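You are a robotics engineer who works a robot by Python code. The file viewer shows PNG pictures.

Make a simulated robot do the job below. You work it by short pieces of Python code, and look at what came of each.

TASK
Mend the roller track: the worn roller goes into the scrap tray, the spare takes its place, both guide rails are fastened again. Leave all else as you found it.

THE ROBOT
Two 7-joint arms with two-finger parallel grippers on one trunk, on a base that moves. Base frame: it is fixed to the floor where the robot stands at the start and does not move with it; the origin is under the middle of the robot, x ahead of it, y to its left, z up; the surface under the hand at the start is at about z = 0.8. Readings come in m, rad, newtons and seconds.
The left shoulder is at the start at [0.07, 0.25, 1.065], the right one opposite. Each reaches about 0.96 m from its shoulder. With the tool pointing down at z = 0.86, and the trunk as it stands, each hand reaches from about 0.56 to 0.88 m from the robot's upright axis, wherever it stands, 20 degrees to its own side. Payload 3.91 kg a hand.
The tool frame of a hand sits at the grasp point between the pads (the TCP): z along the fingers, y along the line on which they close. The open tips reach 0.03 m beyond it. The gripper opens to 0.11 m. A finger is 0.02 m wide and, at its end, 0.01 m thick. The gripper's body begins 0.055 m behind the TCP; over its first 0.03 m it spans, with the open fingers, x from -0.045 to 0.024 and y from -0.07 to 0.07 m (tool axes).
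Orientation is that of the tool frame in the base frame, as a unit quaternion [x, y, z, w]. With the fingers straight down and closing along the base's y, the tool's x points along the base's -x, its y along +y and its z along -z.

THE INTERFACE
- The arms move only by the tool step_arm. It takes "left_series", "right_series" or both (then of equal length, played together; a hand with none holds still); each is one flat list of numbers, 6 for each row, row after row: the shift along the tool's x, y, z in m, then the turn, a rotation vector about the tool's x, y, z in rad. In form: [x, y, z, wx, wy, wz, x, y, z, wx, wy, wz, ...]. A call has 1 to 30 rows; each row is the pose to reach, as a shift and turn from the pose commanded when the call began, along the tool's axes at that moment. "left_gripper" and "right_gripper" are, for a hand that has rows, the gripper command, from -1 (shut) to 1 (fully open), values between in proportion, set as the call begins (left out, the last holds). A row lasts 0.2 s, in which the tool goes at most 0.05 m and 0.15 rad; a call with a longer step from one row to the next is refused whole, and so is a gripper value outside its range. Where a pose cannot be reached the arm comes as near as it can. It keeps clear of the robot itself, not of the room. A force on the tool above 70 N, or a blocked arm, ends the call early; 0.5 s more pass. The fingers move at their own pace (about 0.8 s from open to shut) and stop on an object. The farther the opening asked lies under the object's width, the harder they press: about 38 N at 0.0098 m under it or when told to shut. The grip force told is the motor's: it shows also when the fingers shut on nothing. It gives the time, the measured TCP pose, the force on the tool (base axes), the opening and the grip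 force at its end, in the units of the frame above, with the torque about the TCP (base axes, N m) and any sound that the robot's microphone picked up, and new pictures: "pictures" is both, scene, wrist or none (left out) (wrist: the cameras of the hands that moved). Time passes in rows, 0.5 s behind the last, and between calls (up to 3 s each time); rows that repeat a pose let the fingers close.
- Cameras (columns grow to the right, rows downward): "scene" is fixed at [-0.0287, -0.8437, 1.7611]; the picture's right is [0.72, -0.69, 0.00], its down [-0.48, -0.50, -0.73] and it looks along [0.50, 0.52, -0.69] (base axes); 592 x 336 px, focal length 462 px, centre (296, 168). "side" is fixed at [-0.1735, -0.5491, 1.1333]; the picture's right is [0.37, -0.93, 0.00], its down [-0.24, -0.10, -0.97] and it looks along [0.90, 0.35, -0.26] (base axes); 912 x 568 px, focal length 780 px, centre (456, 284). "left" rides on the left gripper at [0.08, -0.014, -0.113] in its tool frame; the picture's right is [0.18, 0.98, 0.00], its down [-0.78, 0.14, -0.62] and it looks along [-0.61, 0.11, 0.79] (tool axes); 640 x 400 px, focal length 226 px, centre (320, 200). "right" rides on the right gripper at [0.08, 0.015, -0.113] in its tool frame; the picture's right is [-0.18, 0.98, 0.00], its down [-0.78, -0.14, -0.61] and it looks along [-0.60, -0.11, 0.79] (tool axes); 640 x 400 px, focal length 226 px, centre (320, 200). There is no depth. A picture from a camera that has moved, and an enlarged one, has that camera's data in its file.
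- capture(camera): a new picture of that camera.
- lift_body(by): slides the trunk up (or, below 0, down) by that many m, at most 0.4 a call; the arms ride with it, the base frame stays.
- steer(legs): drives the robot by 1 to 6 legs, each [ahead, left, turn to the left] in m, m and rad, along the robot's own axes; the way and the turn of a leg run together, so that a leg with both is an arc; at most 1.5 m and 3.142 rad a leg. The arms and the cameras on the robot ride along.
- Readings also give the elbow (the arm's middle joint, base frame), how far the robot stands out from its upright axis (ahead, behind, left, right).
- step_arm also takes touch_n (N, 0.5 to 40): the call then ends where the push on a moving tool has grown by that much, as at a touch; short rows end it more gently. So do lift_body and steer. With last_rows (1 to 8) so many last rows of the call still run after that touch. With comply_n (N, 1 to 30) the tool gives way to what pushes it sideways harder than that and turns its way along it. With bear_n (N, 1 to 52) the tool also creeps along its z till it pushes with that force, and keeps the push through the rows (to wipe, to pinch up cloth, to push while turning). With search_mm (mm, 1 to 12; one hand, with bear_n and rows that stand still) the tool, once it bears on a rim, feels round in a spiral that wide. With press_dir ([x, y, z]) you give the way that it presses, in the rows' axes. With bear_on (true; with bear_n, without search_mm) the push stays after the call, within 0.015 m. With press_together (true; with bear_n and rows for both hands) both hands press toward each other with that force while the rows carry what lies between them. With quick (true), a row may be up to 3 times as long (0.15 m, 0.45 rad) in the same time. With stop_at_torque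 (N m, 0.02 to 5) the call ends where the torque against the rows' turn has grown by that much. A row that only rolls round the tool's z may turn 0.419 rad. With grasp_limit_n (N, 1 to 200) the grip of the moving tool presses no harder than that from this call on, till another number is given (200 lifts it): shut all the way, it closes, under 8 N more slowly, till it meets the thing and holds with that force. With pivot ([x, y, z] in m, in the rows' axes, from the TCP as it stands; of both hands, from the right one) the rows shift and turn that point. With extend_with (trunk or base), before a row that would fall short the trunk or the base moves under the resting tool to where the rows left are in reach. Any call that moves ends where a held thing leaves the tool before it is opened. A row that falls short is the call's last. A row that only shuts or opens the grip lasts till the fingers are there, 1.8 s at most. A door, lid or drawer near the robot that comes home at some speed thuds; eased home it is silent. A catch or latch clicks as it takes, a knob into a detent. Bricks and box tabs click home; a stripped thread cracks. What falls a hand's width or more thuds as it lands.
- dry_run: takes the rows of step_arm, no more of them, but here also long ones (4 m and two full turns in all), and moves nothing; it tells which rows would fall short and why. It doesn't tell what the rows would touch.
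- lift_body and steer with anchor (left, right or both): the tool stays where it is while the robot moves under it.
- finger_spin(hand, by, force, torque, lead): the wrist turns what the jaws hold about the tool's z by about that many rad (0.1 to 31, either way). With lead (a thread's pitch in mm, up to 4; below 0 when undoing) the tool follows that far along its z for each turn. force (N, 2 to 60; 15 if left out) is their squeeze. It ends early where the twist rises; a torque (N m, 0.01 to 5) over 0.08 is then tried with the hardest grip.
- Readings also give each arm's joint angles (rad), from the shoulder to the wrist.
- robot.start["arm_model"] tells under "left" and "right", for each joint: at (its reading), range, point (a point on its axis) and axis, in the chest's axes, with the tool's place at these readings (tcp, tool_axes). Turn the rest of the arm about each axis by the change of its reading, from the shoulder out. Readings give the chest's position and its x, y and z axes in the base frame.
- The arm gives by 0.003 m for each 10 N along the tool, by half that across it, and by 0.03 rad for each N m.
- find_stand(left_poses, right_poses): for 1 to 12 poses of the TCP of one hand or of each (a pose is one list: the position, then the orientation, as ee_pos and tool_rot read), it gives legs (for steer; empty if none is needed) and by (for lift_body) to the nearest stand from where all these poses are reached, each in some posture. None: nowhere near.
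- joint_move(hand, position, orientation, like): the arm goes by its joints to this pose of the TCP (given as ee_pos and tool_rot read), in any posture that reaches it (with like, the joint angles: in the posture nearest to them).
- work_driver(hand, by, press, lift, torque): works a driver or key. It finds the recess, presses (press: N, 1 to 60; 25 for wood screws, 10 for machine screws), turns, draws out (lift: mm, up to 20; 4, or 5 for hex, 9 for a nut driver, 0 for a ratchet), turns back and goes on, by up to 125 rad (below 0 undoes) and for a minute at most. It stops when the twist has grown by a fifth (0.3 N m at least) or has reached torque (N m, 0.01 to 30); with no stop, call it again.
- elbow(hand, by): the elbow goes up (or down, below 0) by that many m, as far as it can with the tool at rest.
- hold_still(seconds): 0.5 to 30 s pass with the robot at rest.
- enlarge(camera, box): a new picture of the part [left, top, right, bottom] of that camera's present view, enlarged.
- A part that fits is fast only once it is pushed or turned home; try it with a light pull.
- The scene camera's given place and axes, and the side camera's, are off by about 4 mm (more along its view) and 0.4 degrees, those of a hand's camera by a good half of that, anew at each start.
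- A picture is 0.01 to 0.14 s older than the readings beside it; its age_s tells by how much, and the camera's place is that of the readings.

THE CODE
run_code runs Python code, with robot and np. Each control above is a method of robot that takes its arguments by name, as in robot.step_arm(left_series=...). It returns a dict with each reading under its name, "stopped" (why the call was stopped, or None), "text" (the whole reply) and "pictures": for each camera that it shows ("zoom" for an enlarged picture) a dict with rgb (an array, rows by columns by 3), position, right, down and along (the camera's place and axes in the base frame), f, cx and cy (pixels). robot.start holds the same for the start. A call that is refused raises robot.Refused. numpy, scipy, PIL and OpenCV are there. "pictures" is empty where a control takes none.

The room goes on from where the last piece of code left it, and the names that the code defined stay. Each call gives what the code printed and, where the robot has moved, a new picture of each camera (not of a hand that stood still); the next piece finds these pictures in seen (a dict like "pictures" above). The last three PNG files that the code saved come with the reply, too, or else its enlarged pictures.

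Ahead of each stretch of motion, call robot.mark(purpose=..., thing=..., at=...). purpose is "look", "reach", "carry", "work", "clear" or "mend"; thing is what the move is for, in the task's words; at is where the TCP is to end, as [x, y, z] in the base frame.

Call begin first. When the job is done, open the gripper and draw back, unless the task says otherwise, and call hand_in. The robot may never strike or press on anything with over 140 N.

Request:
begin()

```text
The code runs in /workdir/runs/start0.
clock: 0.0
left_ee_pos: [0.4938, -0.0796, 0.9959]
left_tool_rot: [0.0, 1.0, 0.001, -0.001]
left_contact_force: [-0.3, -0.3, 0.1]
left_ft_torque: [0.01, 0.01, -0.01]
left_finger_gap: 0.11
left_grasp_force: 0.0
left_joint angles: [1.669, 0.131, -1.358, 1.667, -1.452, 1.784, -1.583]
left_elbow: [0.466, 0.2825, 1.1065]
right_ee_pos: [0.3886, -0.4282, 0.9897]
right_tool_rot: [0.0, 1.0, 0.0, -0.001]
right_contact_force: [0.3, 0.4, -0.9]
right_ft_torque: [-0.01, -0.01, 0.02]
right_finger_gap: 0.11
right_grasp_force: 0.0
right_joint angles: [0.12, 2.026, -0.021, 2.218, 1.998, -1.388, 0.576]
right_elbow: [0.0679, -0.6087, 1.2407]
trunk travel left (down, up): [-0.5, 0.44]
robot x, y, heading: [0.0007, 0.0006, -0.005]
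stands out: [0.547, 0.29, 0.343, 0.698]
chest position: [0.0029, -0.0025, 1.0645]
chest axes: [[1.0, 0.0, -0.0031], [0.0, 1.0, 0.0018], [0.0031, -0.0018, 1.0]]
at 0 s; pictures: scene, right, left, side
```

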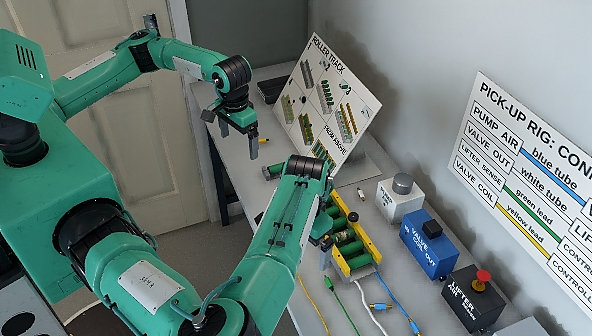

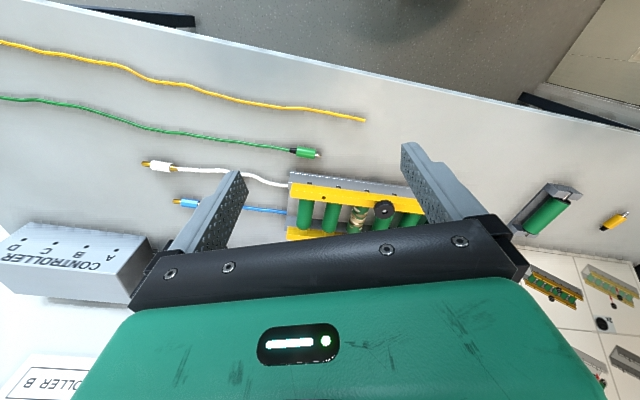

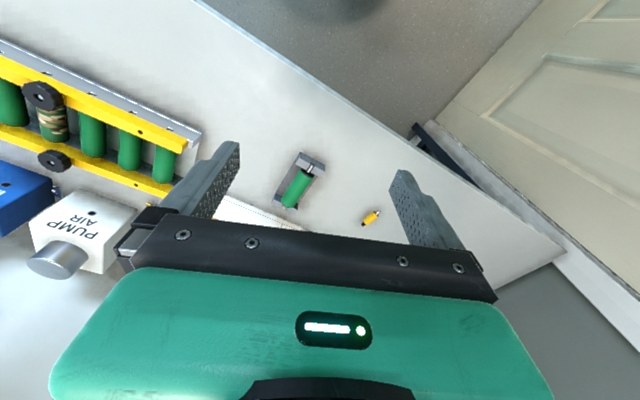

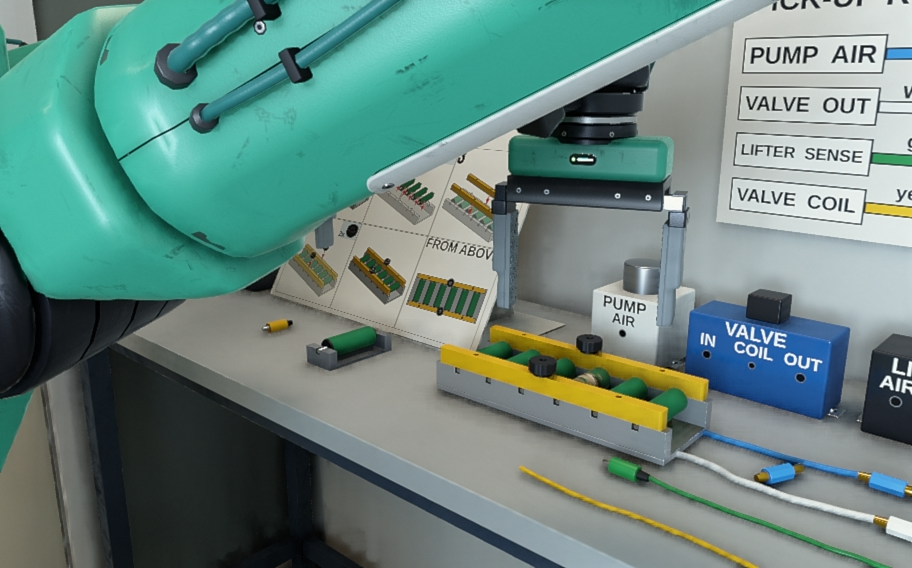

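```python
from PIL import Image
def sv(p,name):
    Image.fromarray(p['rgb']).save(name)
r=robot.enlarge(camera='scene',box=[255,20,395,180]); sv(r['pictures']['zoom'],'a.png')
print({k:v for k,v in r['pictures']['zoom'].items() if k!='rgb'}, r['pictures']['zoom']['rgb'].shape)
r=robot.enlarge(camera='side',box=[420,300,730,480]); sv(r['pictures']['zoom'],'b.png')
r=robot.enlarge(camera='side',box=[250,140,540,380]); sv(r['pictures']['zoom'],'c.png')
print(robot.start.keys())
for c,p in robot.start['pictures'].items(): print(c,{k:v for k,v in p.items() if k!='rgb'})
print(robot.start['arm_model'])
```

```text
{'position': array([-0.0287, -0.8437,  1.7611]), 'right': array([ 0.7218, -0.6921,  0.    ]), 'down': array([-0.4764, -0.4968, -0.7255]), 'along': array([ 0.5021,  0.5236, -0.6883]), 'f': 969.3, 'cx': 235.1, 'cy': 310.8, 'age_s': 0.079} (336, 592, 3)
dict_keys(['stopped', 'text', 'clock', 'left_ee_pos', 'left_tool_rot', 'left_contact_force', 'left_ft_torque', 'left_finger_gap', 'left_grasp_force', 'left_joint angles', 'left_elbow', 'right_ee_pos', 'right_tool_rot', 'right_contact_force', 'right_ft_torque', 'right_finger_gap', 'right_grasp_force', 'right_joint angles', 'right_elbow', 'trunk travel left (down, up)', 'robot x, y, heading', 'stands out', 'chest position', 'chest axes', 'pictures', 'arm_model'])
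scene {'position': array([-0.0287, -0.8437,  1.7611]), 'right': array([ 0.7218, -0.6921,  0.    ]), 'down': array([-0.4764, -0.4968, -0.7255]), 'along': array([ 0.5021,  0.5236, -0.6883]), 'f': 461.6, 'cx': 296.0, 'cy': 168.0, 'age_s': 0.079}
right {'position': array([ 0.309 , -0.4118,  1.1043]), 'right': array([0.179 , 0.9839, 0.001 ]), 'down': array([ 0.7768, -0.1419,  0.6135]), 'along': array([ 0.6037, -0.109 , -0.7897]), 'f': 226.0, 'cx': 320.0, 'cy': 200.0, 'age_s': 0.048}
left {'position': array([ 0.4154, -0.0957,  1.1095]), 'right': array([-0.1778,  0.9841,  0.0015]), 'down': array([0.776 , 0.1392, 0.6152]), 'along': array([ 0.6052,  0.1105, -0.7884]), 'f': 226.0, 'cx': 320.0, 'cy': 200.0, 'age_s': 0.052}
side {'position': array([-0.1735, -0.5491,  1.1333]), 'right': array([ 0.3665, -0.9304,  0.    ]), 'down': array([-0.2427, -0.0956, -0.9654]), 'along': array([ 0.8982,  0.3538, -0.2608]), 'f': 780.3, 'cx': 456.0, 'cy': 284.0, 'age_s': 0.074}
{'left': {'at': [1.66836, 0.13055, -1.35787, 1.66609, -1.45264, 1.78408, -1.58319], 'range': [[-1.15192, 2.96706], [-0.40143, 2.56563], [-2.56563, 2.56563], [0.03491, 2.51327], [-2.86234, 2.86234], [-2.00713, 2.00713], [-3.00197, 3.00197]], 'point': [[0.0667, 0.1763, 0.0002], [0.0667, 0.2519, 0.0001], [0.1851, 0.2675, 0.012], [0.4634, 0.2847, 0.0444], [0.4845, 0.1698, 0.0722], [0.4873, -0.076, 0.1261], [0.4876, -0.0761, 0.0711]], 'axis': [[0.0, -1.0, 0.0018], [-0.1005, 0.0018, 0.9949], [-0.9865, -0.1303, -0.0995], [0.1256, -0.2113, -0.9693], [-0.0111, 0.9767, -0.2143], [0.9999, 0.0125, 0.0053], [-0.0053, 0.0026, 1.0]], 'slides': [False, False, False, False, False, False, False], 'tcp': [0.4883, -0.0765, -0.0639], 'tool_axes': [[-1.0, -0.0001, -0.0053], [-0.0001, 1.0, -0.0026], [0.0053, -0.0026, -1.0]]}, 'right': {'at': [0.12078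, 2.02598, -0.02007, 2.21814, 1.99858, -1.38719, 0.57596], 'range': [[-1.15192, 2.96706], [-0.40143, 2.56563], [-2.56563, 2.56563], [0.03491, 2.51327], [-2.86234, 2.86234], [-2.00713, 2.00713], [-3.00197, 3.00197]], 'point': [[0.0667, -0.1725, 0.0008], [0.0667, -0.2481, 0.001], [0.0602, -0.3558, 0.0535], [0.0648, -0.6072, 0.1782], [0.1737, -0.5584, 0.1652], [0.3815, -0.4239, 0.12], [0.3818, -0.4241, 0.065]], 'axis': [[0.0, -1.0, 0.0018], [-0.9923, -0.0002, -0.1236], [-0.0544, -0.8974, 0.4379], [-0.0911, 0.4411, 0.8928], [0.8259, 0.5343, -0.1798], [0.544, -0.8391, 0.0055], [0.0054, -0.003, -1.0]], 'slides': [False, False, False, False, False, False, False], 'tcp': [0.3826, -0.4245, -0.07], 'tool_axes': [[-1.0, 0.0008, -0.0054], [0.0008, 1.0, -0.003], [0.0054, -0.003, -1.0]]}}
at 0 s; pictures: a.png, b.png, c.png
```

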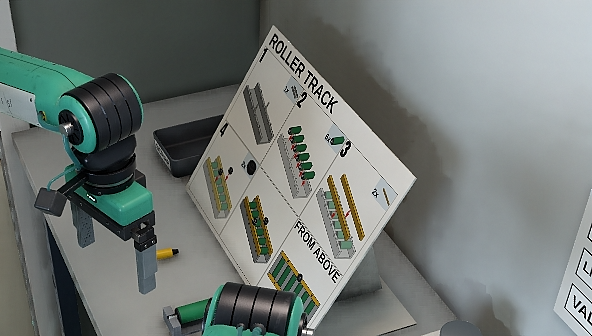

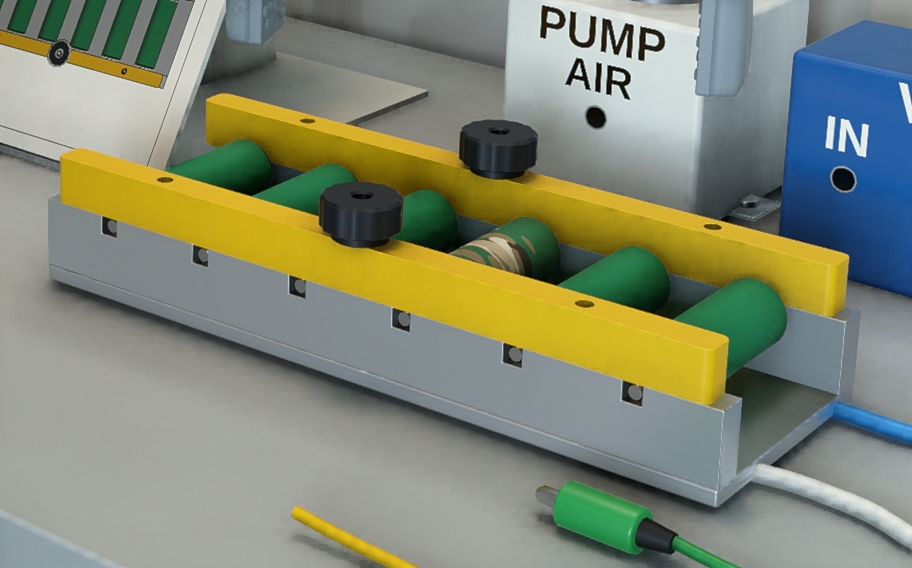

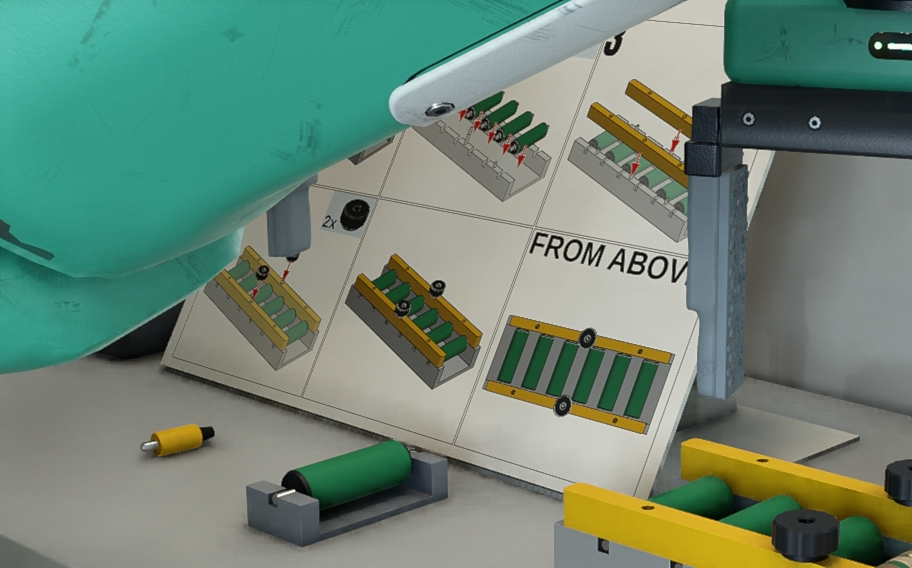

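```python
Z={}
def zoom(cam,box,name):
    r=robot.enlarge(camera=cam,box=box); p=r['pictures']['zoom']; sv(p,name+'.png'); Z[name]=p; return p
zoom('scene',[275,35,385,100],'a')
zoom('scene',[265,80,375,150],'b')
zoom('left',[0,40,220,200],'c')
```

```text
at 0 s; pictures: a.png, b.png, c.png
```

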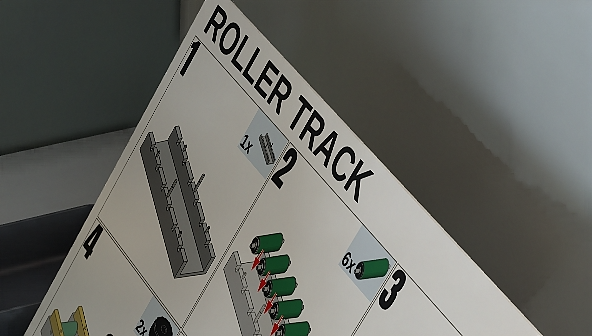

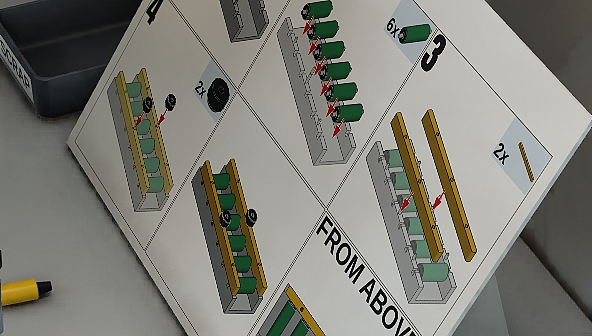

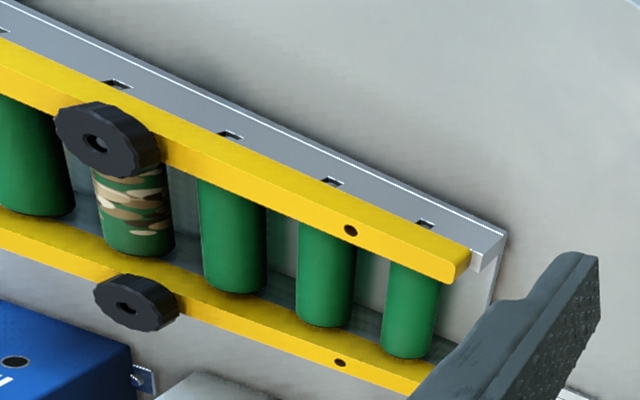

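```python
zoom('right',[275,160,435,260],'d')
zoom('left',[250,130,410,230],'e')
zoom('side',[380,140,520,250],'f')
```

```text
at 0 s; pictures: d.png, e.png, f.png
```

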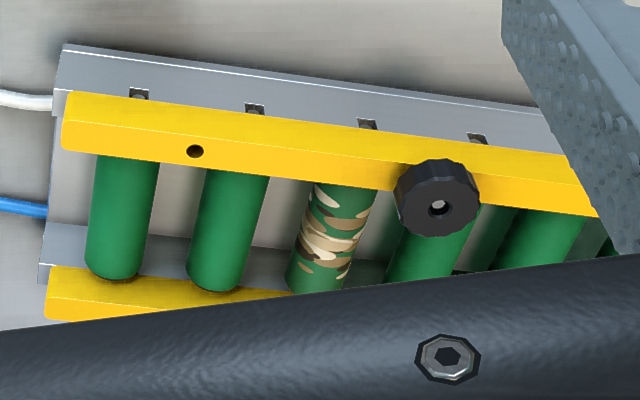

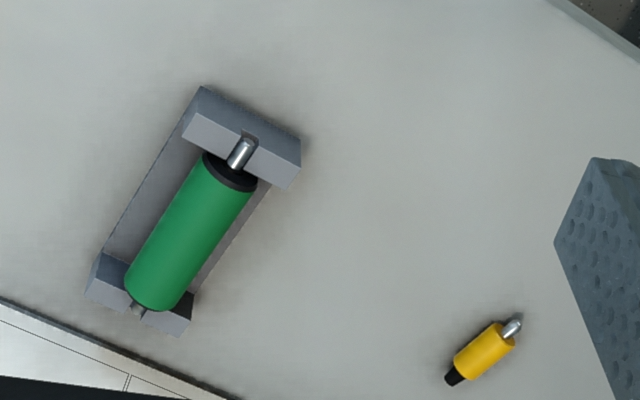

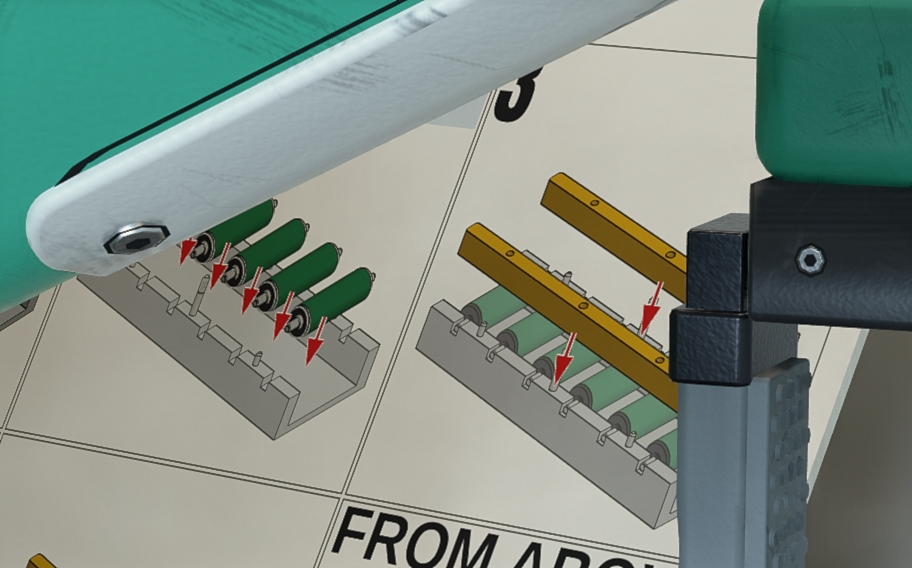

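```python
zoom('side',[420,300,730,480],'sb')
zoom('side',[250,140,540,380],'sc')
zoom('scene',[310,180,400,290],'sd')
S=robot.start['pictures']
def ray(p,u,v):
    d=p['along']+p['right']*(u-p['cx'])/p['f']+p['down']*(v-p['cy'])/p['f']
    return np.array(p['position']),d/np.linalg.norm(d)
def tri(*obs):
    A=np.zeros((3,3));b=np.zeros(3)
    rs=[ray(*o) for o in obs]
    for o,d in rs:
        M=np.eye(3)-np.outer(d,d);A+=M;b+=M@o
    x=np.linalg.solve(A,b)
    res=[np.linalg.norm(np.cross(x-o,d)) for o,d in rs]
    return x,np.round(res,4)
def onz(p,u,v,z):
    o,d=ray(p,u,v);return o+d*(z-o[2])/d[2]
def proj(p,X):
    d=np.array(X)-p['position'];z=d@p['along']
    return np.array([p['cx']+p['f']*(d@p['right'])/z,p['cy']+p['f']*(d@p['down'])/z])
np.set_printoptions(precision=4,suppress=True)
print('near nut',tri((Z['sb'],361,196),(Z['c'],96,141),(Z['d'],438,207)))
print('far nut',tri((Z['sb'],498,131),(Z['c'],126,307)))
print('near hole L',tri((Z['sb'],165,180),(Z['c'],350,231)))
print('far hole L',tri((Z['sb'],307,120),(Z['c'],340,362)))
print('near hole R',tri((Z['sb'],584,304),(Z['d'],195,151)))
print('spare near axle',tri((Z['sc'],275,496),(Z['e'],247,143)))
print('yellow plug tip',tri((Z['sc'],142,447),(Z['e'],518,320)))
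print('frame near-left bottom',tri((Z['sb'],50,279),(Z['c'],507,232)))
print('frame near-right bottom',tri((Z['sb'],716,506),(Z['d'],64,44)))
```

```text
near nut (array([ 0.5241, -0.3633,  0.8655]), array([0.0033, 0.0017, 0.0042]))
far nut (array([ 0.6048, -0.3942,  0.8638]), array([0.0006, 0.0006]))
near hole L (array([ 0.5526, -0.2864,  0.8486]), array([0.0009, 0.0009]))
far hole L (array([ 0.6336, -0.3146,  0.8489]), array([0.0006, 0.0006]))
near hole R (array([ 0.5058, -0.4425,  0.8435]), array([0.0009, 0.0009]))
spare near axle (array([ 0.5791, -0.0777,  0.817 ]), array([0.0003, 0.0003]))
yellow plug tip (array([0.6541, 0.0555, 0.8032]), array([0.0002, 0.0002]))
frame near-left bottom (array([ 0.5644, -0.2365,  0.7981]), array([0.0006, 0.0006]))
frame near-right bottom (array([ 0.4807, -0.4898,  0.7949]), array([0.0007, 0.0007]))
at 0 s; pictures: sb.png, sc.png, sd.png
```

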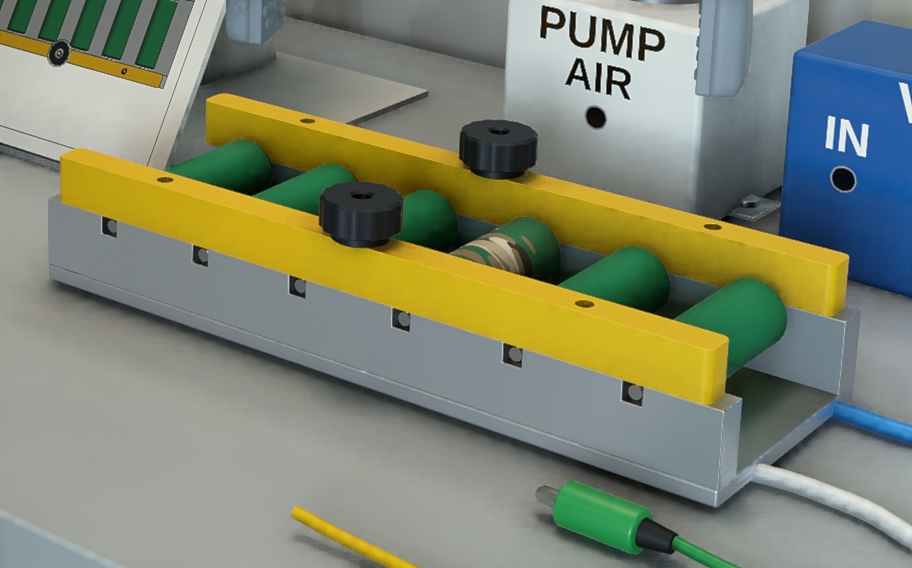

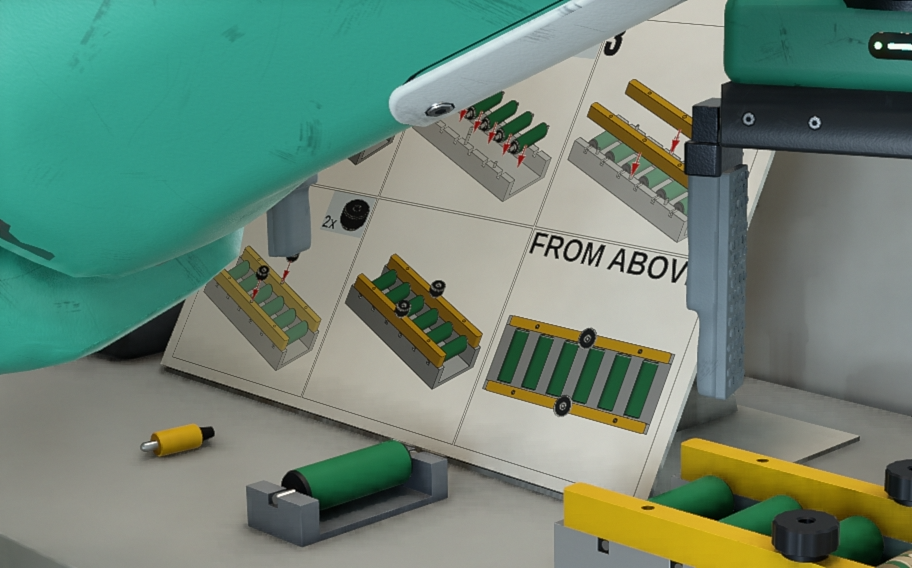

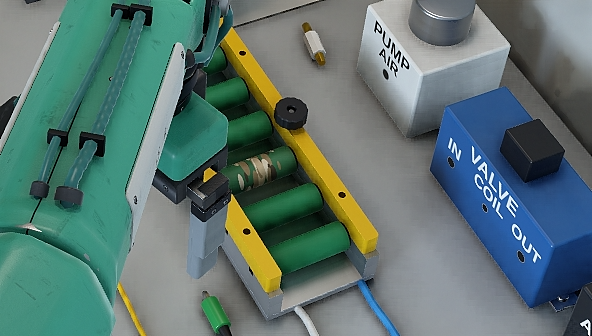

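```python
import cv2
def ortho(p,z,x0,x1,y0,y1,res=0.001,grid=0.1):
    xs=np.arange(x1,x0,-res);ys=np.arange(y1,y0,-res)
    X,Y=np.meshgrid(xs,ys,indexing='ij')
    P=np.stack([X,Y,np.full_like(X,z)],-1)-p['position']
    zz=P@p['along'];u=p['cx']+p['f']*(P@p['right'])/zz;v=p['cy']+p['f']*(P@p['down'])/zz
    u[zz<=0]=-1
    im=cv2.remap(np.ascontiguousarray(p['rgb']),(u-.5).astype('f4'),(v-.5).astype('f4'),cv2.INTER_LINEAR)
    for gx in np.arange(np.ceil(x0/grid)*grid,x1,grid):
        r_=int(round((x1-gx)/res));cv2.line(im,(0,r_),(im.shape[1],r_),(255,0,0),1);cv2.putText(im,'%.2f'%gx,(0,r_-2),0,0.4,(255,255,0))
    for gy in np.arange(np.ceil(y0/grid)*grid,y1,grid):
        c=int(round((y1-gy)/res));cv2.line(im,(c,0),(c,im.shape[0]),(255,0,0),1);cv2.putText(im,'%.2f'%gy,(c+2,12),0,0.4,(255,255,0))
    return im
for c in ['scene','left','right']:
    Image.fromarray(ortho(S[c],0.797,0.2,1.2,-0.9,0.6,0.0015)).save('o_'+c+'.png')
```

```text
at 0 s; pictures: o_scene.png, o_left.png, o_right.png
```

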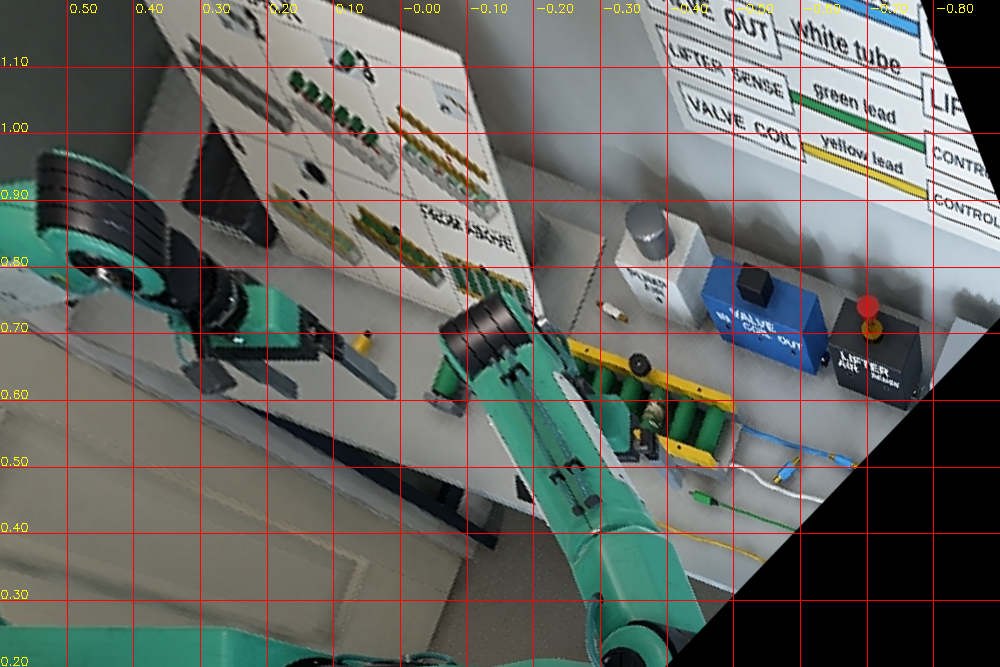

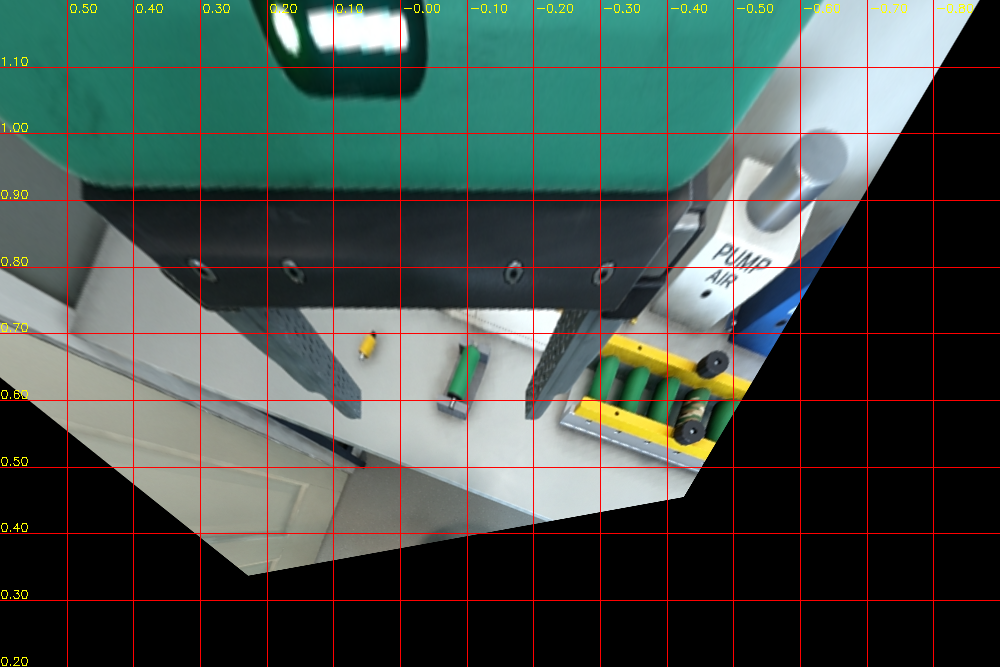

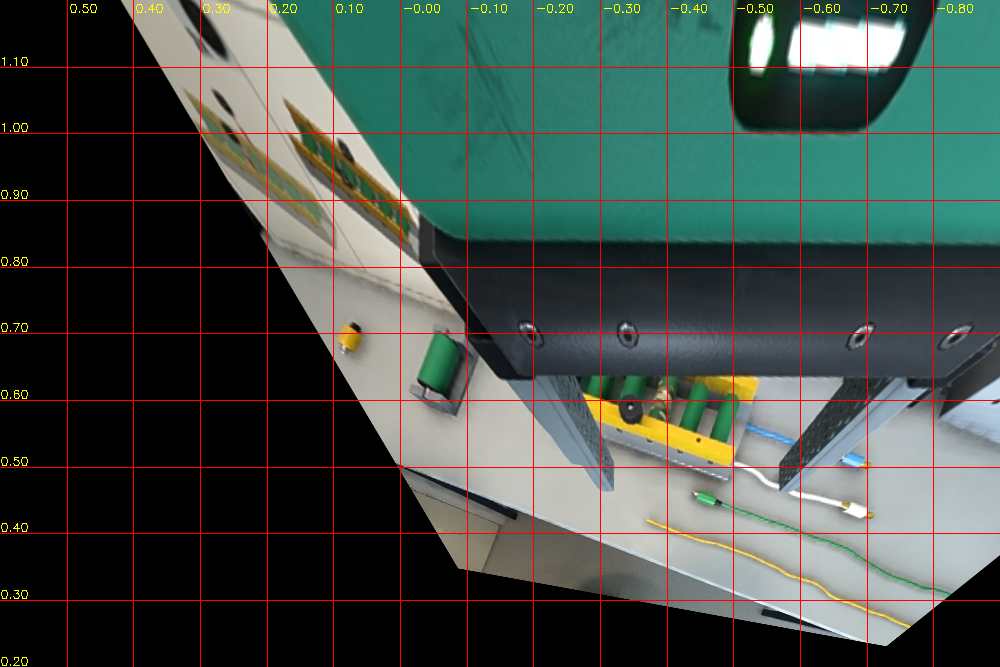

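```python
from scipy.spatial.transform import Rotation as Rot
R0=Rot.from_quat([0,1,0,0])
def Rdown(yaw_deg): return Rot.from_euler('z',yaw_deg,degrees=True)*R0
def pose(p,yaw): return list(p)+list(Rdown(yaw).as_quat())
zoom('scene',[235,55,335,115],'tray_s')
zoom('side',[200,240,352,335],'tray_d')
zoom('scene',[0,150,296,336],'base')
L=[pose([0.558,-0.398,0.85],-18.5),pose([0.62,-0.09,0.84],-18.5),pose([0.90,0.25,0.86],-18.5)]
Rr=[pose([0.524,-0.364,0.88],-18.5),pose([0.605,-0.394,0.88],71.5),pose([0.50,-0.24,0.835],71.5)]
print(robot.find_stand(left_poses=L,right_poses=Rr)['text'])
print(robot.find_stand(right_poses=Rr)['text'])
print(robot.find_stand(left_poses=L[:1])['text'])
print(robot.find_stand(left_poses=L[2:])['text'])
```

```text
legs: [[0.15, -0.075, 0.0], [0.0, 0.0, -0.262]]
by: 0.0
legs: []
by: 0.0
legs: [[0.15, -0.15, 0.0]]
by: 0.0
legs: [[0.225, 0.0, 0.0]]
by: 0.0
at 0 s; pictures: scene, side, tray_s.png, tray_d.png, base.png
```

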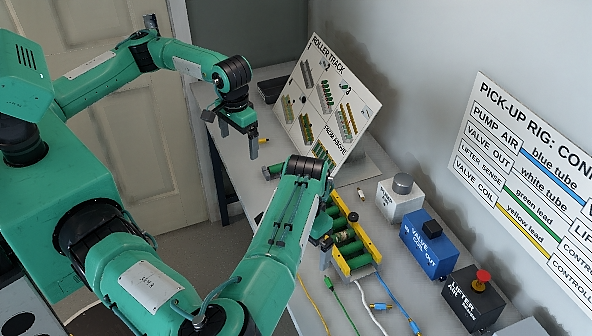

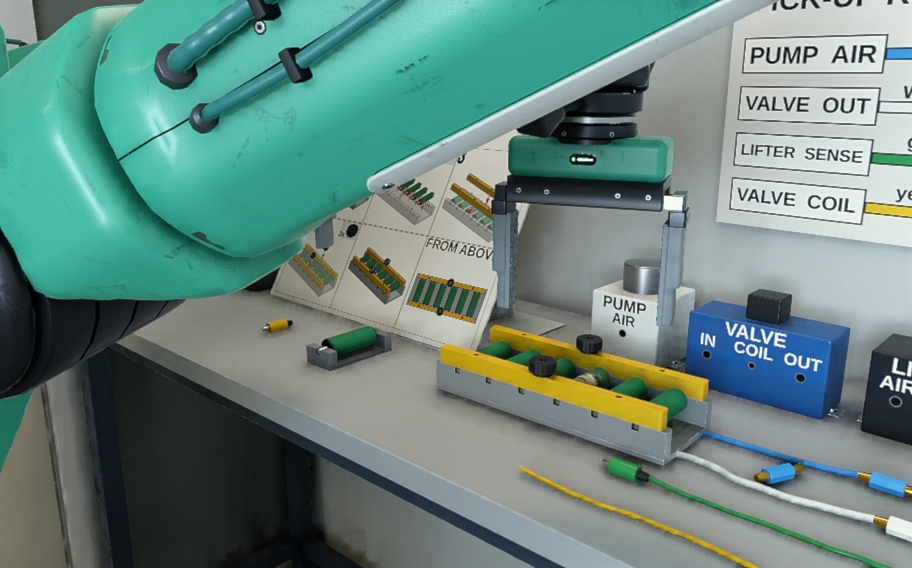

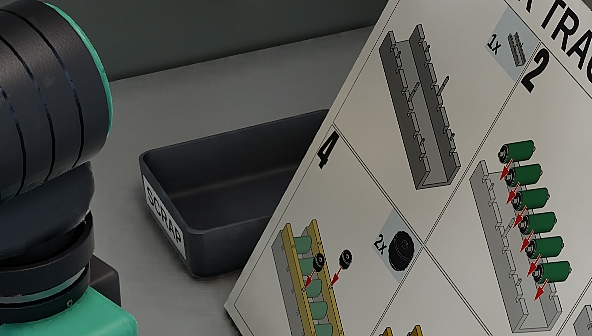

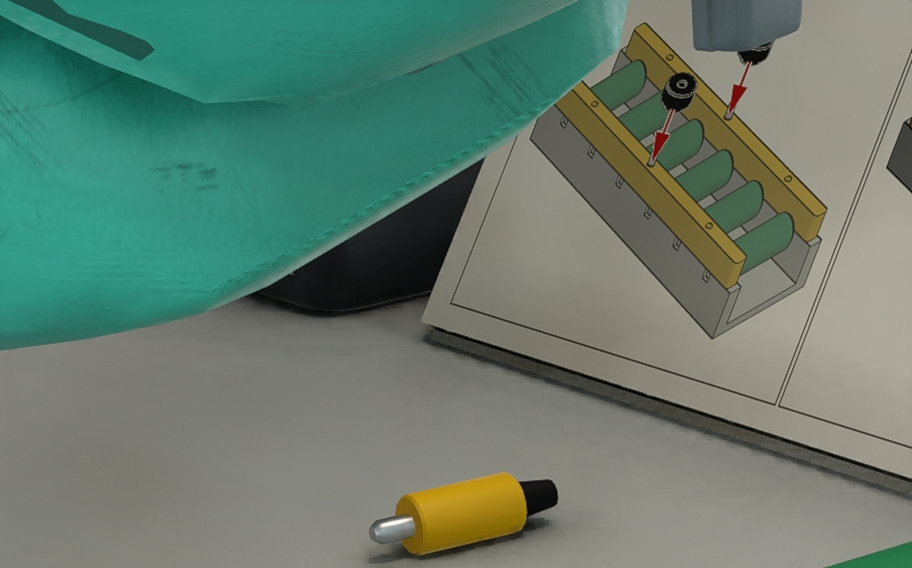

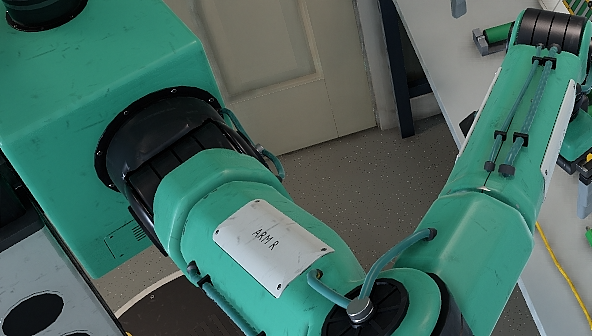

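```python
T=Z['tray_s'];D=Z['tray_d']
print('card BL',tri((T,225,305),(D,422,321)))
print('tray FR bottom',tri((T,197,279),(D,325,313)), onz(T,197,279,0.797))
print('tray FL bottom',onz(T,146,201,0.797))
for z in (0.825,0.83,0.835,0.84):
    print(z,onz(T,190,233,z),onz(T,141,154,z),onz(T,326,110,z),onz(T,269,218,z))
print('card TL', [onz(S['scene'],313,32,z) for z in (1.0,1.05,1.1)])
print('card TR', [onz(S['scene'],382,105,z) for z in (1.0,1.05,1.1)])
print('pump top corner',tri((Z['sd'],367,6),(S['side'],593,290)))
print('far nut',tri((Z['sd'],291,109),(Z['sb'],498,131),(Z['c'],126,307)))
zoom('side',[428,315,580,410],'s1')
zoom('side',[510,320,662,415],'s2')
zoom('side',[570,365,730,470],'s3')
```

```text
card BL (array([0.8195, 0.1582, 0.7986]), array([0.0017, 0.0017]))
tray FR bottom (array([0.8287, 0.1956, 0.7945]), array([0.0017, 0.0017])) [0.8265 0.1951 0.797 ]
tray FL bottom [0.8597 0.2839 0.797 ]
0.825 [0.8309 0.2049 0.825 ] [0.8668 0.2947 0.825 ] [0.9905 0.2497 0.825 ] [0.8778 0.1827 0.825 ]
0.83 [0.8263 0.1993 0.83  ] [0.862  0.2886 0.83  ] [0.985  0.2438 0.83  ] [0.873  0.1772 0.83  ]
0.835 [0.8217 0.1937 0.835 ] [0.8572 0.2825 0.835 ] [0.9796 0.238  0.835 ] [0.8681 0.1717 0.835 ]
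0.84 [0.8171 0.1881 0.84  ] [0.8524 0.2765 0.84  ] [0.9742 0.2321 0.84  ] [0.8633 0.1663 0.84  ]
card TL [array([1.0443, 0.1899, 1.    ]), array([0.9738, 0.122 , 1.05  ]), array([0.9034, 0.0541, 1.1   ])]
card TR [array([ 0.8775, -0.2464,  1.    ]), array([ 0.8179, -0.2856,  1.05  ]), array([ 0.7584, -0.3249,  1.1   ])]
pump top corner (array([ 0.7348, -0.3681,  0.8805]), array([0.0018, 0.0018]))
far nut (array([ 0.6054, -0.3929,  0.8651]), array([0.0029, 0.0022, 0.0012]))
at 0 s; pictures: s1.png, s2.png, s3.png
```

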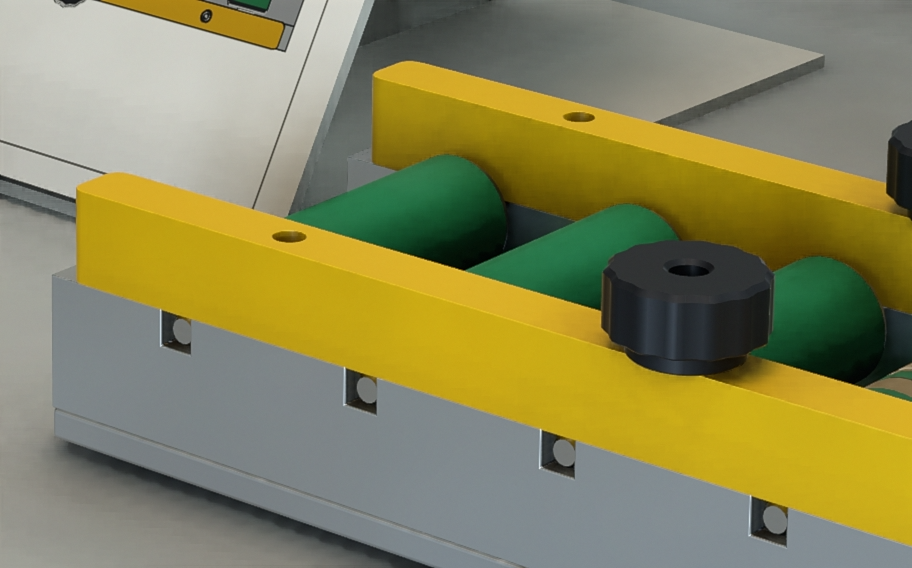

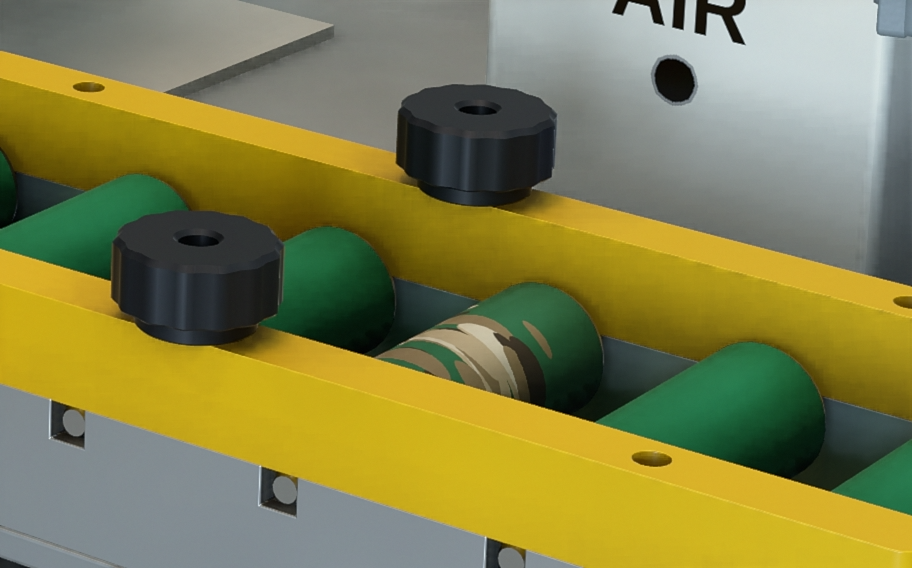

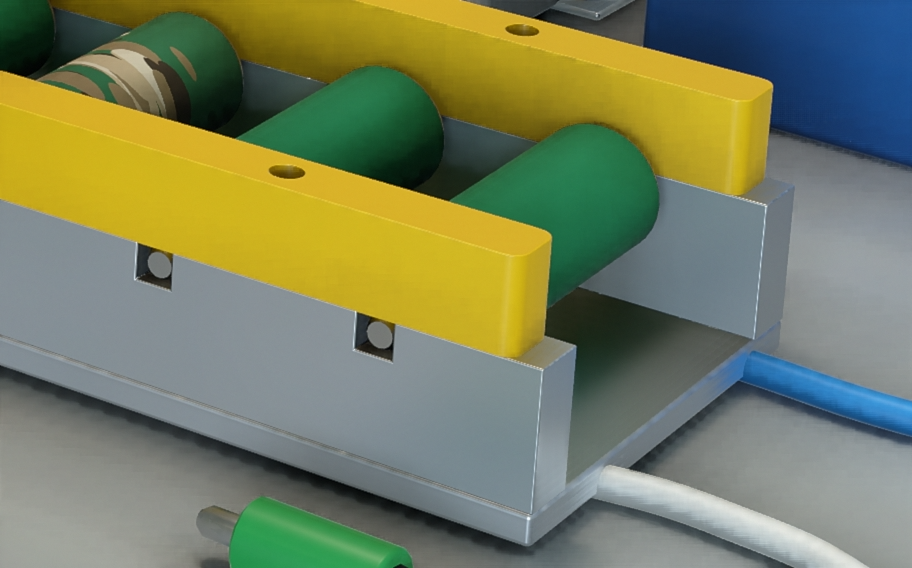

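```python
zoom('left',[0,60,120,180],'l1')
zoom('left',[90,95,210,195],'l2')
zoom('right',[280,163,410,245],'r1')
```

```text
at 0 s; pictures: l1.png, l2.png, r1.png
```

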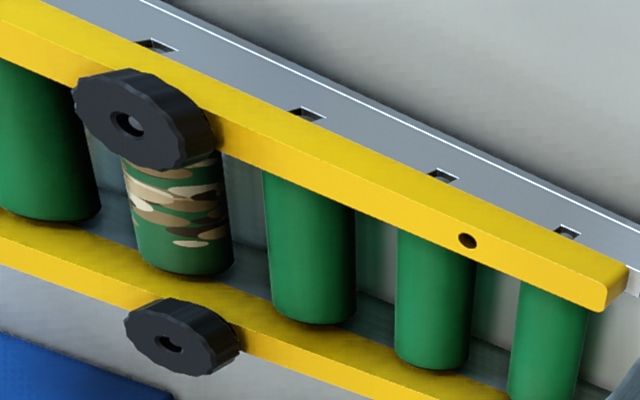

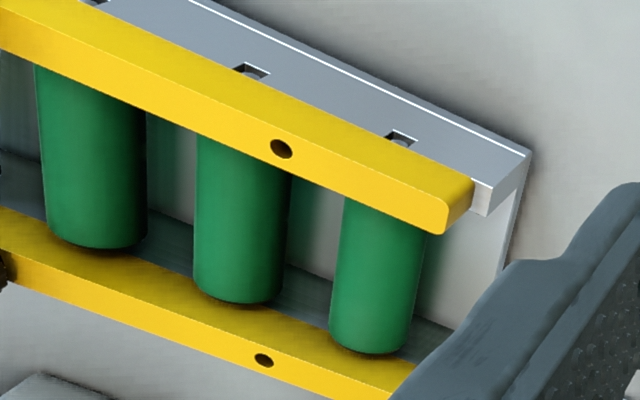

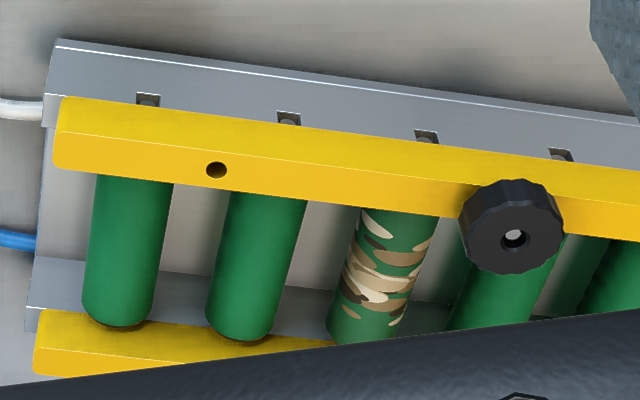

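```python
zoom('scene',[300,200,400,290],'c1')
zoom('side',[480,170,710,335],'sf')
zoom('side',[280,300,432,395],'sp')
```

```text
at 0 s; pictures: c1.png, sf.png, sp.png
```

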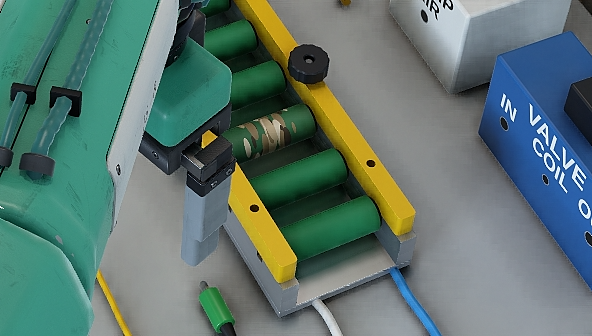

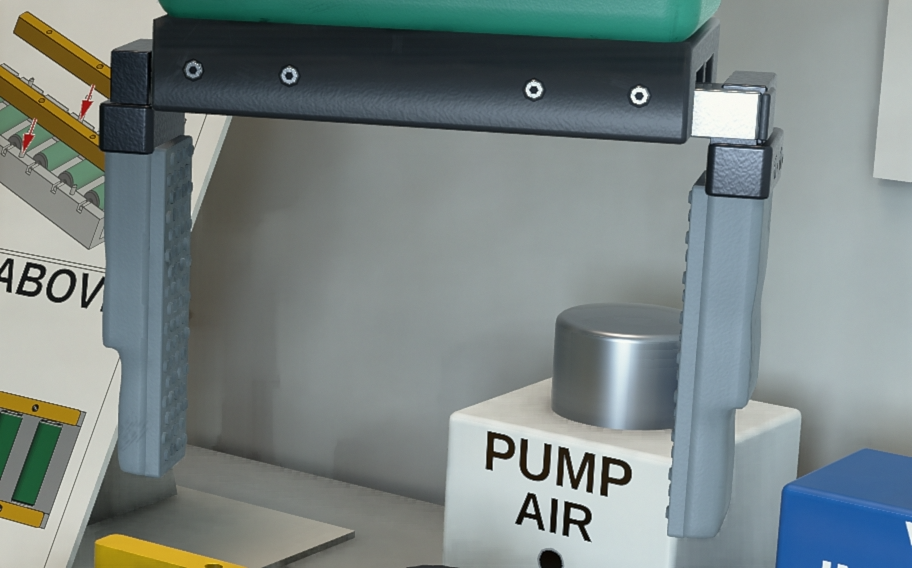

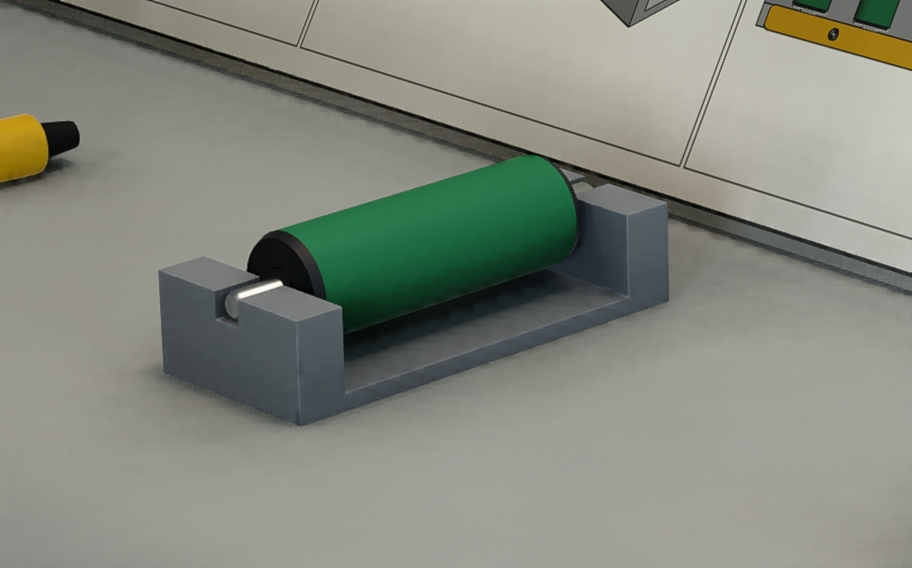

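```python
from scipy.optimize import least_squares
def cam(p): return {k:(np.array(p[k],float) if k in('position','right','down','along') else p[k]) for k in ('position','right','down','along','f','cx','cy')}
OBS=[]  # (camera, view id, camera data, point name, u, v)
def add(camname,view,p,d):
    for k,(u,v) in d.items(): OBS.append((camname,view,cam(p),k,u,v))
add('side',None,Z['s1'],{'hNL':(289,236.5),'hFL':(579,117),'nN':(688,268),'wNLo':(52,275),'pNL':(55,407),'s0+':(161,345),'s0-':(191,354),'s1+':(345,404),'s1-':(377,415),'s2+':(540,467),'s2-':(575,478),'s3+':(750,534),'s3-':(787,546)})
add('side',None,Z['s2'],{'nN':(198,238),'nF':(479,107.5),'hFL':(88,87),'hNR':(652,459)})
add('side',None,Z['s3'],{'hNR':(287,172),'hFR':(522,30),'s4+':(135,279),'s4-':(172,291),'s5+':(354,350),'s5-':(393,362),'wNRo':(542,369),'wNRi':(576,346),'wFRi':(767,206),'wFRo':(795,186),'pNR':(530,517),'gNR':(528,546),'pFR':(781,322)})
add('left','L0',Z['l1'],{'nN':(127,123),'nF':(169,344),'hNL':(467,241),'s3-':(151,38),'s3+':(179,51),'s2-':(302,106),'s2+':(326,117),'s1-':(438,168),'s1+':(459,178),'s0-':(562,225),'s0+':(581,234)})
add('left','L0',Z['l2'],{'hNL':(281,149),'hFL':(264,360),'wNLo':(492,188),'wNLi':(486,217),'pNL':(526,156)})
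add('right','R0',Z['r1'],{'hNR':(216.5,170),'nN':(514,238.5),'s5-':(137,92),'s5+':(160,95),'s4-':(277,110),'s4+':(301,113),'s3-':(414,129),'s3+':(437,131),'s2-':(548,147),'s2+':(570,150),'wNRo':(44,93),'wNRi':(41,125),'pNR':(55,46),'wFRi':(27,307),'wFRo':(25,330)})
add('scene',None,Z['c1'],{'nF':(309,60),'hFR':(371,163.5),'hNR':(254.5,208.5)})
# cradle top corners
add('side',None,Z['sp'],{'cNLo':(159,270),'cNLi':(204,257),'cNRo':(297,322),'cNRi':(342,307),'cFRi':(627,215),'cFRo':(667,203),'cNRg':(300,426),'cFRg':(668,300)})
add('left','L0',Z['e'],{'cNLo':(301,167),'cNLi':(286,190),'cNRo':(196,112),'cNRi':(181,136),'cFRo':(85,294),'cFLo':(179,337),'cFLi':(190,320),'cNRg':(201,86)})
P0=dict(x=0.565,y=-0.378,z=0.797,yaw=-0.32,B=0.043,P=0.082,Hr=0.05,Hn=0.066,W=0.048,Wi=0.038,L=0.134,Hw=0.032,Hb=0.004,Hs=0.025,pitch=0.041,s=0.0035,
        cx=0.62,cy=-0.09,cyaw=-0.3,cW=0.048,cWi=0.038,cL=0.02,cH=0.02)
def TW(P,b,a,h): 
    c,s=np.cos(P['yaw']),np.sin(P['yaw']);return np.array([P['x']+c*b-s*a,P['y']+s*b+c*a,P['z']+h])
def CW(P,b,a,h): 
    c,s=np.cos(P['cyaw']),np.sin(P['cyaw']);return np.array([P['cx']+c*b-s*a,P['cy']+s*b+c*a,P['z']+h])
sg={'N':-1,'F':1,'L':1,'R':-1,'+':1,'-':-1}
def point(P,k):
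    t=k[0]
    if t=='h': return TW(P,sg[k[1]]*P['B'],sg[k[2]]*P['P'],P['Hr'])
    if t=='n': return TW(P,sg[k[1]]*P['B'],0,P['Hn'])
    if t=='w': return TW(P,sg[k[1]]*P['W' if k[3]=='o' else 'Wi'],sg[k[2]]*P['L'],P['Hw'])
    if t=='p': return TW(P,sg[k[1]]*P['W'],sg[k[2]]*P['L'],P['Hb'])
    if t=='g': return TW(P,sg[k[1]]*P['W'],sg[k[2]]*P['L'],0)
    if t=='s': return TW(P,-P['W'],(2.5-int(k[1]))*P['pitch']+sg[k[2]]*P['s'],P['Hs'])
    if t=='c': return CW(P,sg[k[1]]*P['cWi' if k[3]=='i' else 'cW'],sg[k[2]]*P['cL'],0 if k[3]=='g' else P['cH'])
def corr(p,c,w=None):
    M=np.stack([p['right'],p['down'],p['along']],1)
    M=Rot.from_matrix(M).as_matrix()
    pos=p['position']+M@c[:3]; M2=M@Rot.from_rotvec(c[3:]).as_matrix()
    if w is not None: pos=pos+w[:3]; M2=Rot.from_rotvec(w[3:]).as_matrix()@M2
    q=dict(p);q.update(position=pos,right=M2[:,0],down=M2[:,1],along=M2[:,2]);return q
CAMS=['side','scene','left','right']
PRI={'side':[.003,.003,.005]+[.005]*3,'scene':[.003,.003,.005]+[.005]*3,'left':[.0017,.0017,.0025]+[.003]*3,'right':[.0017,.0017,.0025]+[.003]*3}
def solve(show=True):
    global P,CC,VV
    keys=list(P0);views=sorted({o[1] for o in OBS if o[1]})
    def unpack(x):
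        P=dict(zip(keys,x));i=len(keys)
        C={c:x[i+6*j:i+6*j+6] for j,c in enumerate(CAMS)};i+=24
        V={v:x[i+6*j:i+6*j+6] for j,v in enumerate(views)};return P,C,V
    def res(x):
        P,C,V=unpack(x);r=[]
        for c,v,p,k,u,vv in OBS:
            r+=list((proj(corr(p,C[c],V.get(v)),point(P,k))-[u,vv])/1.0)
        for c in CAMS: r+=list(C[c]/PRI[c])
        for v in views: r+=list(V[v]/([.0004]*3+[.0015]*3))
        return np.array(r)
    x0=np.r_[[P0[k] for k in keys],np.zeros(24+6*len(views))]
    s=least_squares(res,x0,x_scale=0.001,loss='soft_l1',f_scale=2)
    P,CC,VV=unpack(s.x);sd=np.sqrt(np.diag(np.linalg.pinv(s.jac.T@s.jac)))
    if show:
        print({k:'%.4f±%.4f'%(P[k],sd[i]) for i,k in enumerate(keys)});print(CC);print(VV)
        r=s.fun[:2*len(OBS)].reshape(-1,2);print('rms',np.sqrt((r**2).mean()))
        for o,e in zip(OBS,r):
            if np.abs(e).max()>2: print(o[0],o[1],o[3],e)
solve()
```

```text
{'x': '0.5628±0.0021', 'y': '-0.3777±0.0015', 'z': '0.8044±0.0026', 'yaw': '-0.3380±0.0022', 'B': '0.0428±0.0003', 'P': '0.0838±0.0004', 'Hr': '0.0505±0.0004', 'Hn': '0.0654±0.0005', 'W': '0.0485±0.0003', 'Wi': '0.0370±0.0003', 'L': '0.1343±0.0007', 'Hw': '0.0324±0.0004', 'Hb': '0.0064±0.0004', 'Hs': '0.0256±0.0004', 'pitch': '0.0419±0.0002', 's': '0.0036±0.0000', 'cx': '0.6182±0.0024', 'cy': '-0.0959±0.0018', 'cyaw': '-0.3686±0.0034', 'cW': '0.0484±0.0003', 'cWi': '0.0373±0.0003', 'cL': '0.0217±0.0002', 'cH': '0.0210±0.0003'}
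{'side': array([-0.0008, -0.0044,  0.0027,  0.0015, -0.0015, -0.0012]), 'scene': array([-0.0004,  0.0002, -0.0007,  0.0002, -0.0014,  0.0001]), 'left': array([ 0.0008,  0.0001, -0.001 ,  0.0006, -0.0033, -0.0037]), 'right': array([-0.0012, -0.0007,  0.0033,  0.0013, -0.0034, -0.0003])}
{'L0': array([-0.    ,  0.    ,  0.    , -0.0011, -0.    ,  0.0002]), 'R0': array([ 0.    , -0.0001, -0.0001, -0.0006,  0.0004, -0.0004])}
rms 0.8371993193536549
side None gNR [0.1523 6.6647]
side None cNRg [ 0.9405 -2.5556]
at 0 s; pictures: none, as the robot has not moved
```

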